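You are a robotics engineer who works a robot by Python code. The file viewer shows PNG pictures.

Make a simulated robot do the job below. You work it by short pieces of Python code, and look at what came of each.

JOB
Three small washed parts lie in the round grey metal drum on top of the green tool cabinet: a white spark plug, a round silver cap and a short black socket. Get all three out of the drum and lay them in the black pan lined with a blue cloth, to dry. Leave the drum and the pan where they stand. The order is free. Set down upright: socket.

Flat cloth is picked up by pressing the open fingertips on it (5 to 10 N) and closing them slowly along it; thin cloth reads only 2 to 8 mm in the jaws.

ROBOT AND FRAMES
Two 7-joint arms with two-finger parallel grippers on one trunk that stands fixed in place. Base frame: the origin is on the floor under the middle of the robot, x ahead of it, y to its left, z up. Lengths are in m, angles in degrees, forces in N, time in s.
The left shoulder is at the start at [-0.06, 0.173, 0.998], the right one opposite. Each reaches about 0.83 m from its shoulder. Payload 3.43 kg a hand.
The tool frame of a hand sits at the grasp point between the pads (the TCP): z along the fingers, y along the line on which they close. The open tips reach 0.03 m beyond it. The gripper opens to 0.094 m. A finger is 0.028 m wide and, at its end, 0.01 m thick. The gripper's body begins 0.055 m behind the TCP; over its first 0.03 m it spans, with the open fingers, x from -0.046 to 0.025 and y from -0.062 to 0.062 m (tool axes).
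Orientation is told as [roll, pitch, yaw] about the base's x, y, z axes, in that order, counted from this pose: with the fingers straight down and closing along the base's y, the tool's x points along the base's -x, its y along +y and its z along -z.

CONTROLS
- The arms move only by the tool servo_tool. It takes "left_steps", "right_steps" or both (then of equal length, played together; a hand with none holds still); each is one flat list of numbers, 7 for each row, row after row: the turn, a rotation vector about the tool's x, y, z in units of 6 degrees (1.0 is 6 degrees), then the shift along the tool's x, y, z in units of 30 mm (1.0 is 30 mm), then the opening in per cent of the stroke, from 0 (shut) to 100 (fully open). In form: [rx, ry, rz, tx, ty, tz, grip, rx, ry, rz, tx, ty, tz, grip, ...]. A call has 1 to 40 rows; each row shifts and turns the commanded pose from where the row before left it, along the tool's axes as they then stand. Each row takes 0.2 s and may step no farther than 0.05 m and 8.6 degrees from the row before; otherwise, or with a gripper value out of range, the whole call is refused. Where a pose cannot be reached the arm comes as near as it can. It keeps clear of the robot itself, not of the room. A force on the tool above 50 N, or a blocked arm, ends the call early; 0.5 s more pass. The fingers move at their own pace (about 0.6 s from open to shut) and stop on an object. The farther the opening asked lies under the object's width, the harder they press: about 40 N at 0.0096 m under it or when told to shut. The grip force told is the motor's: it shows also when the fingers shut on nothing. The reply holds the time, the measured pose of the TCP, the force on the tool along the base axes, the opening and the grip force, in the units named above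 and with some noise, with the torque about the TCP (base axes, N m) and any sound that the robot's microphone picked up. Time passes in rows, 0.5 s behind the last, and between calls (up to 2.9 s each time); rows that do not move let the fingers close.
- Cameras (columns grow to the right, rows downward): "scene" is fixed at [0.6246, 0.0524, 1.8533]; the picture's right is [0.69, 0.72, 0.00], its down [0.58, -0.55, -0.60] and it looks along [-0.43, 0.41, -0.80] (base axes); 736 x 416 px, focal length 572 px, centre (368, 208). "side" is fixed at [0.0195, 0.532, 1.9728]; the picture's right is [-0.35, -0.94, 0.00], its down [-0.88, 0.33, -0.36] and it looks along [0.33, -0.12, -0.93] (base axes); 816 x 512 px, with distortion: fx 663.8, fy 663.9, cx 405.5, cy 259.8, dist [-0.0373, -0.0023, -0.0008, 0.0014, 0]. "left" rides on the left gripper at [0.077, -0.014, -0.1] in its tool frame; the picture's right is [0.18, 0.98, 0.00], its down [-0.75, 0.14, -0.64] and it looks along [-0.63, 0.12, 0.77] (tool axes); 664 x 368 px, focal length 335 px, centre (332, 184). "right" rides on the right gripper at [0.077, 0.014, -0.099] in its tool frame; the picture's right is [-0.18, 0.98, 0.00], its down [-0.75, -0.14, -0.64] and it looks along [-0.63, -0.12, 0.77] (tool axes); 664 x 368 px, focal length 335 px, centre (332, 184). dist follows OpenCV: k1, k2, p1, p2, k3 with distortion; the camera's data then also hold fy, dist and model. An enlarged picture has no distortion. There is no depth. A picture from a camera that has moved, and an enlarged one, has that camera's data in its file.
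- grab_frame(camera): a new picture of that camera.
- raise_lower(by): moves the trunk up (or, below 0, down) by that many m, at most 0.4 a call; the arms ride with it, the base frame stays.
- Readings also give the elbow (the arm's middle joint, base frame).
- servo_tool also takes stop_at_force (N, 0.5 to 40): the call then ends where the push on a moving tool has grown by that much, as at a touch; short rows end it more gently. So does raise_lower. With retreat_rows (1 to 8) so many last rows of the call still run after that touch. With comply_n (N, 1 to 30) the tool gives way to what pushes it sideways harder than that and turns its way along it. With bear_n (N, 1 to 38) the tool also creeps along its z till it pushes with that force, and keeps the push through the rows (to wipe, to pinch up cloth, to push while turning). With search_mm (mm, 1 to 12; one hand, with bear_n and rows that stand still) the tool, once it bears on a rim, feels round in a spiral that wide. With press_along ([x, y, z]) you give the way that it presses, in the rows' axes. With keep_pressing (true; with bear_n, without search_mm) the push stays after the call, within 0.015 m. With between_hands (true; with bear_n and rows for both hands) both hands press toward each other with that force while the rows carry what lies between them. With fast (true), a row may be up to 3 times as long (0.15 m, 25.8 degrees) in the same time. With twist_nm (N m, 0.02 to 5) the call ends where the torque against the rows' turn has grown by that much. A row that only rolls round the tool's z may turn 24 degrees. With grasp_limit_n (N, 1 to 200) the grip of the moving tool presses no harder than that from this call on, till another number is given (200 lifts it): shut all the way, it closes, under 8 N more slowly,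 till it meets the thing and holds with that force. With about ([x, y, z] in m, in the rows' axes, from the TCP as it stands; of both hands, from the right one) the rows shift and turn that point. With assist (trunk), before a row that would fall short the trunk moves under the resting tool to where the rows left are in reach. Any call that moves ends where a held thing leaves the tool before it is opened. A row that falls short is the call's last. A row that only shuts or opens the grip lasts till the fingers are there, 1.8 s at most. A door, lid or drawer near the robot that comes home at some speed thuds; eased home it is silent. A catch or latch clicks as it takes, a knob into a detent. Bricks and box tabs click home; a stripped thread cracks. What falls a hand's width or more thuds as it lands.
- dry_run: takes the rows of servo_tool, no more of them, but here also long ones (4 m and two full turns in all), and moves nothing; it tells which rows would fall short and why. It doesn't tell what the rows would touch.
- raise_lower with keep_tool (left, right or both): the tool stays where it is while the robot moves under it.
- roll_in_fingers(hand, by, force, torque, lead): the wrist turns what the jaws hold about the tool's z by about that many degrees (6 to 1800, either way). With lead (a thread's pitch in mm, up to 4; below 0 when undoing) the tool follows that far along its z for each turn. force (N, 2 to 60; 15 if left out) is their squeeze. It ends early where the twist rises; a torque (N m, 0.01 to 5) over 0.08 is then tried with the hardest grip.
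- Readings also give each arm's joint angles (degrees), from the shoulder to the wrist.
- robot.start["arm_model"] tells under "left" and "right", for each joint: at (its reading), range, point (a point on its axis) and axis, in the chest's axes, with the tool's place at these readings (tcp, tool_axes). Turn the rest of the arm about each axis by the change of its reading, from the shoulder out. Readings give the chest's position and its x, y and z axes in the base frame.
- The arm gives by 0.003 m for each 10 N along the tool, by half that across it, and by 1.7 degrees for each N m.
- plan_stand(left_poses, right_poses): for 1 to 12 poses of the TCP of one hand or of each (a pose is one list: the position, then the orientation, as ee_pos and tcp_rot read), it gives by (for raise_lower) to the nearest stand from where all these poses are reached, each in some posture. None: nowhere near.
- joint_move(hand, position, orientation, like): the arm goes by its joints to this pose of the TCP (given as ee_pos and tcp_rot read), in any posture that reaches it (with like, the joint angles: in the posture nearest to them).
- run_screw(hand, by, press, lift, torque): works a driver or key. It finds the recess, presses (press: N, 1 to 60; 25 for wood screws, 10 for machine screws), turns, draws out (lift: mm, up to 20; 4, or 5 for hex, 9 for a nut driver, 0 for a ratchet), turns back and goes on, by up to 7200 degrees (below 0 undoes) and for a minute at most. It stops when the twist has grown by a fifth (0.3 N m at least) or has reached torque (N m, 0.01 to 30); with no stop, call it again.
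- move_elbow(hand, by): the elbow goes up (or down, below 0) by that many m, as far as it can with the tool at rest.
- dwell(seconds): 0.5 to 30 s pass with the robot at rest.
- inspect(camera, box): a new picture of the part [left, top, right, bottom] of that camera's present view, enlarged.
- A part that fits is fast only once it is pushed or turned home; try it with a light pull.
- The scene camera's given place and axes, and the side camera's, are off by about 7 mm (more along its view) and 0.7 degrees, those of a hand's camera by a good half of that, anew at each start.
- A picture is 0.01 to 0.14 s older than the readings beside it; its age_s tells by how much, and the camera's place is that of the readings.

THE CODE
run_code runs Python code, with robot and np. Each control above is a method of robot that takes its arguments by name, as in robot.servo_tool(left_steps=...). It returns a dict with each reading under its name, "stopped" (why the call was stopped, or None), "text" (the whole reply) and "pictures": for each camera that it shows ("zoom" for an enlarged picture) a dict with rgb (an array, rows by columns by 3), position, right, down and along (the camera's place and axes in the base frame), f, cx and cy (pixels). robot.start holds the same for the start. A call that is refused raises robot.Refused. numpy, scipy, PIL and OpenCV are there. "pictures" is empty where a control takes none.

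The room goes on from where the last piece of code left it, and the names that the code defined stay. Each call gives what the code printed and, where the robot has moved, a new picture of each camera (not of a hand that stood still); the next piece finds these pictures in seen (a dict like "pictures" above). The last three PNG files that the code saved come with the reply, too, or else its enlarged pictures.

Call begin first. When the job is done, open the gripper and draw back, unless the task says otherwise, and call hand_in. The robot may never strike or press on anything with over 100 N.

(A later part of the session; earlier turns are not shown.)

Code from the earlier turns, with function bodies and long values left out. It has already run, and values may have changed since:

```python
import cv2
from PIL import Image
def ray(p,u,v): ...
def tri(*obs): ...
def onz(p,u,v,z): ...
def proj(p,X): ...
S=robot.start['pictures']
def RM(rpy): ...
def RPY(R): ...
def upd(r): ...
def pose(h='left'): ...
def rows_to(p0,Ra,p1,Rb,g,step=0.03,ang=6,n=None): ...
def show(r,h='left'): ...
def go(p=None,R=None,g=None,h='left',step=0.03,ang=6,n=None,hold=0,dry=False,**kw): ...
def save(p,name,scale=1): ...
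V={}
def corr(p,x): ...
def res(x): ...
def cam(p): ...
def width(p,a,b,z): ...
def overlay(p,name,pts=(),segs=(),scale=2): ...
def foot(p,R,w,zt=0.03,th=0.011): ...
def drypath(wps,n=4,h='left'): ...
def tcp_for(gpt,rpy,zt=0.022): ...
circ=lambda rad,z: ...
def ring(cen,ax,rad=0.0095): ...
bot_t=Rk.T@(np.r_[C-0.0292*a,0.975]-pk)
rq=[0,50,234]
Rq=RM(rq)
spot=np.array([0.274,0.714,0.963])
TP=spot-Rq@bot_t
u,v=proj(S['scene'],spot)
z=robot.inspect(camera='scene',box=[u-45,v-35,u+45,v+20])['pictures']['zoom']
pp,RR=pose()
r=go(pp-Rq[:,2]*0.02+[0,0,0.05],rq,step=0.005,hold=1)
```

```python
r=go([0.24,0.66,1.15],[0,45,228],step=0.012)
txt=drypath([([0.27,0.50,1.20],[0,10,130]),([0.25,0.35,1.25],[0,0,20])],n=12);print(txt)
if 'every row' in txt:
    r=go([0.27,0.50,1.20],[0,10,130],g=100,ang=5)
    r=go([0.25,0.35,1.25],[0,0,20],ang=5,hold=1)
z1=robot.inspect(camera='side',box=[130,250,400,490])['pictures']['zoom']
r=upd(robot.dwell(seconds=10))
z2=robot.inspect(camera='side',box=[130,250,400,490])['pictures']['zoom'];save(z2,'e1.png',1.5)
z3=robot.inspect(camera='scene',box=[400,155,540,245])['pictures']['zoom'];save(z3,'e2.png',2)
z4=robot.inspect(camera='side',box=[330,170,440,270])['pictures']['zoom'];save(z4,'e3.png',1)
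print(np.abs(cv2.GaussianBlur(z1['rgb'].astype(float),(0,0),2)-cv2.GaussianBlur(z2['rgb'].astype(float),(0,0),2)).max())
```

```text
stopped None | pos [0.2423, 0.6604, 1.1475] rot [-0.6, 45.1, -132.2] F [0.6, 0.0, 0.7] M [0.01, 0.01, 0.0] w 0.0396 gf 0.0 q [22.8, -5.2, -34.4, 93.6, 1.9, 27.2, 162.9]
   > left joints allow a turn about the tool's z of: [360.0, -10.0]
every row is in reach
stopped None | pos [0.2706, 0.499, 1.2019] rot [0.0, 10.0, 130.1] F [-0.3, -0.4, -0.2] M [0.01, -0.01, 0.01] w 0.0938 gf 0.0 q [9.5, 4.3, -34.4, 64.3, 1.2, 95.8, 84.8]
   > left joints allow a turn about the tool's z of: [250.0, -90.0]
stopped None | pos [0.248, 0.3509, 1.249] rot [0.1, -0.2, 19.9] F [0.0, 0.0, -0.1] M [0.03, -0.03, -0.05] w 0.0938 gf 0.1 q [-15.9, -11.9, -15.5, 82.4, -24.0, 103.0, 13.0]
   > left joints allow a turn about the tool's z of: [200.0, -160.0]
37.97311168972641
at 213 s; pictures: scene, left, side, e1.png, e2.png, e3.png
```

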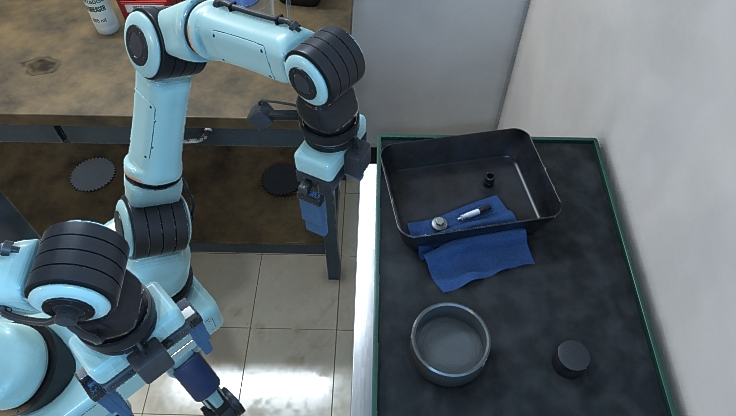

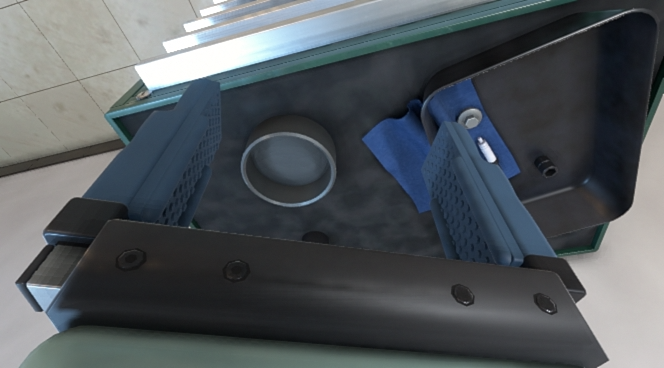

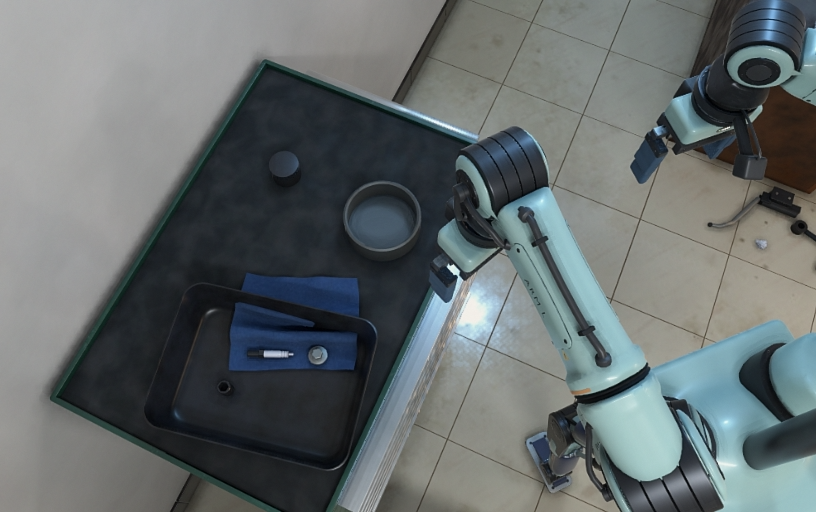

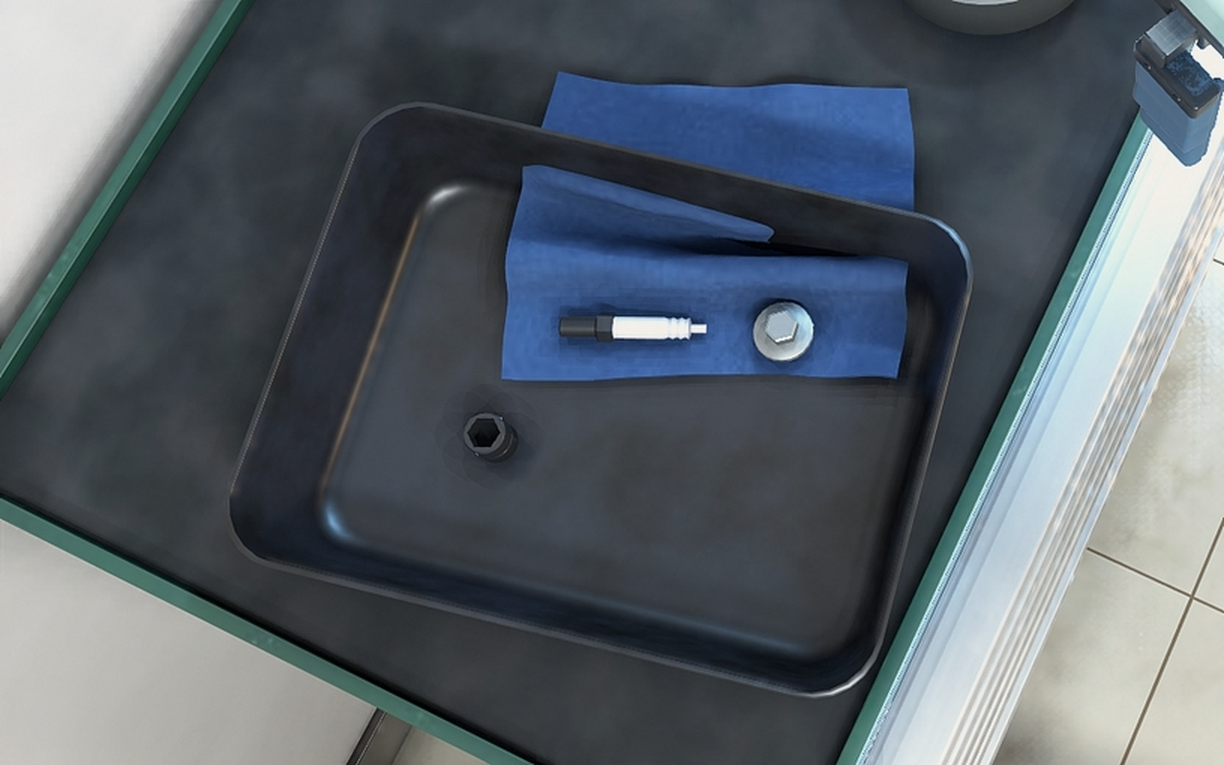

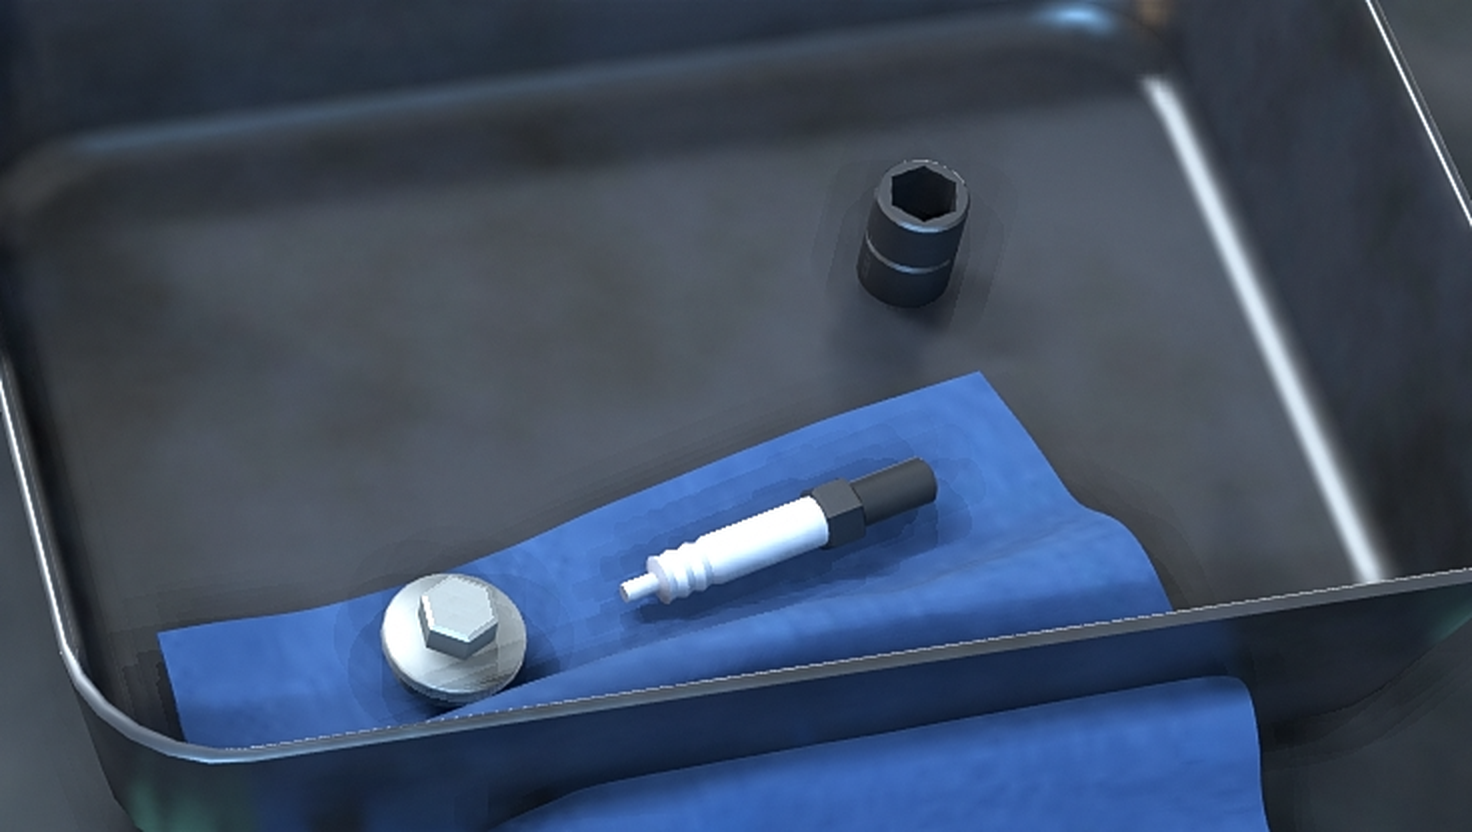

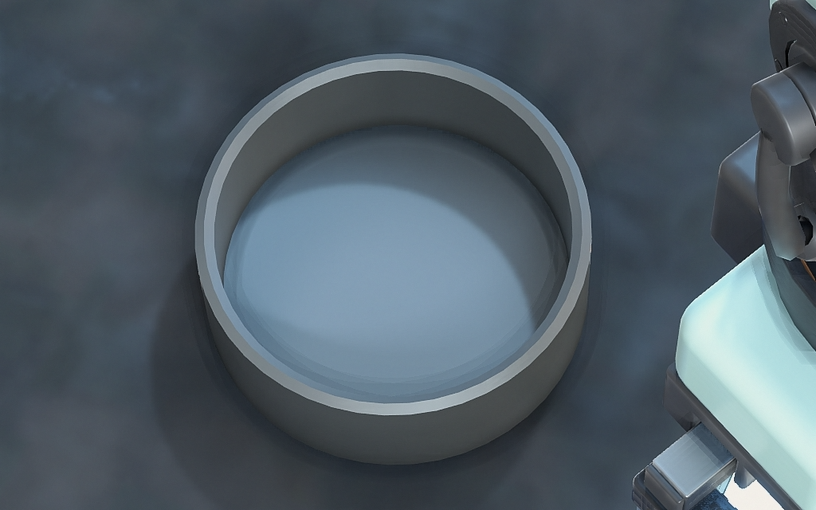

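```python
def dif(a_,b_): return np.abs(cv2.GaussianBlur(a_['rgb'].astype(float),(0,0),2)-cv2.GaussianBlur(b_['rgb'].astype(float),(0,0),2)).max(2)
r=upd(robot.dwell(seconds=10))
z5=robot.inspect(camera='side',box=[130,250,400,490])['pictures']['zoom']
D=dif(z1,z2);print(np.unravel_index(D.argmax(),D.shape))
def cen(z,box,thr):
    x0,y0,x1,y1=box;m=z['rgb'][y0:y1,x0:x1,0]>thr;ys,xs=np.nonzero(m);return round(xs.mean()+x0,2),round(ys.mean()+y0,2)
for z in(z1,z2,z5): print('plug',cen(z,(400,200,480,240),170),'cap',cen(z,(495,195,550,245),140))
print('socket diff',dif(z1,z5)[270:310,305:350].max())
Image.fromarray(np.clip(dif(z1,z5)*6,0,255).astype(np.uint8)).save('d.png')
```

```text
(np.int64(66), np.int64(815))
plug (np.float64(435.61), np.float64(218.38)) cap (np.float64(524.1), np.float64(222.96))
plug (np.float64(435.59), np.float64(218.38)) cap (np.float64(524.02), np.float64(222.99))
plug (np.float64(435.6), np.float64(218.4)) cap (np.float64(524.02), np.float64(222.95))
socket diff 1.0491329272306622
at 223 s; pictures: scene, side, d.png
```

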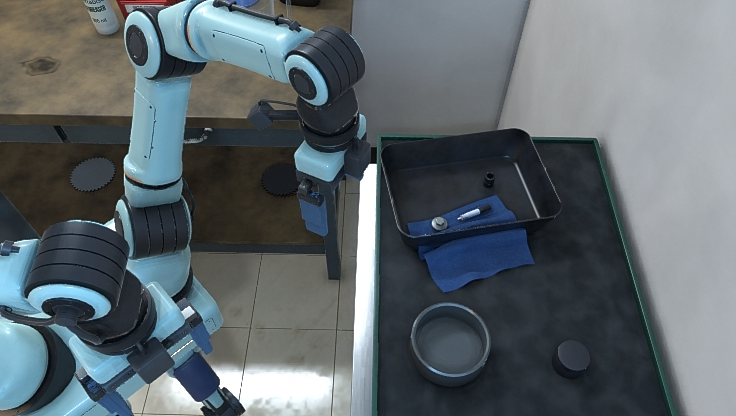

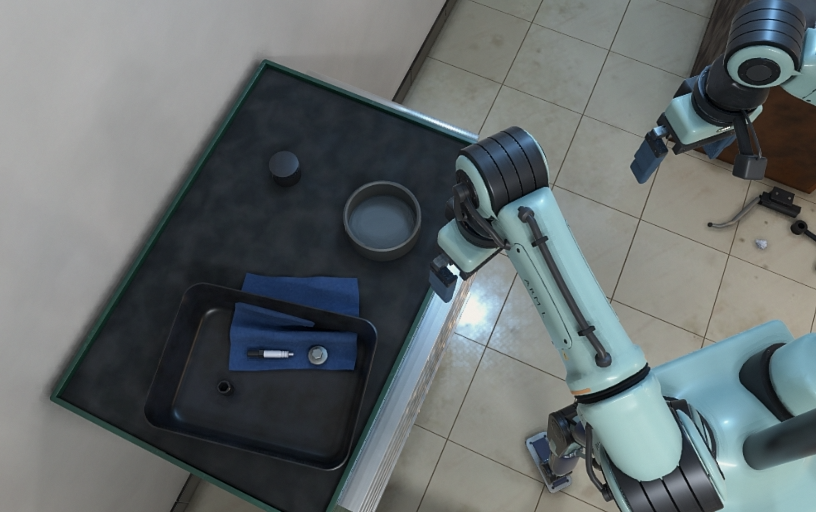

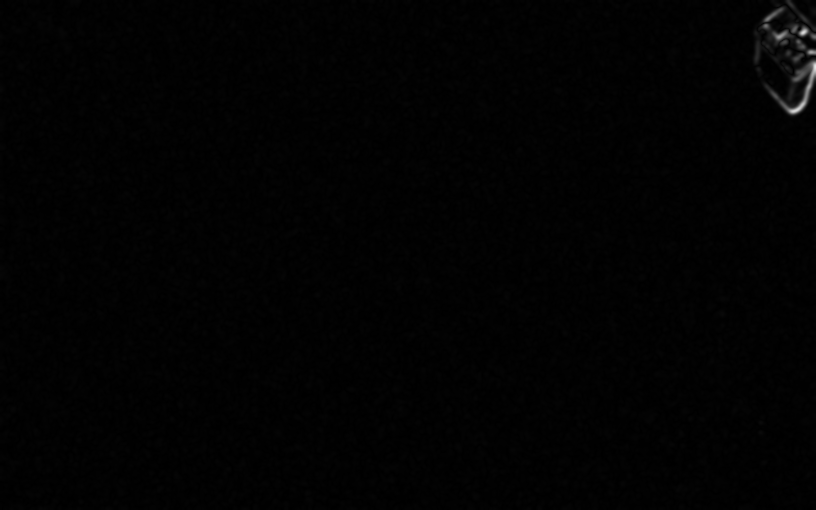

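Request:
hand_in()

```text
Handed in.
```

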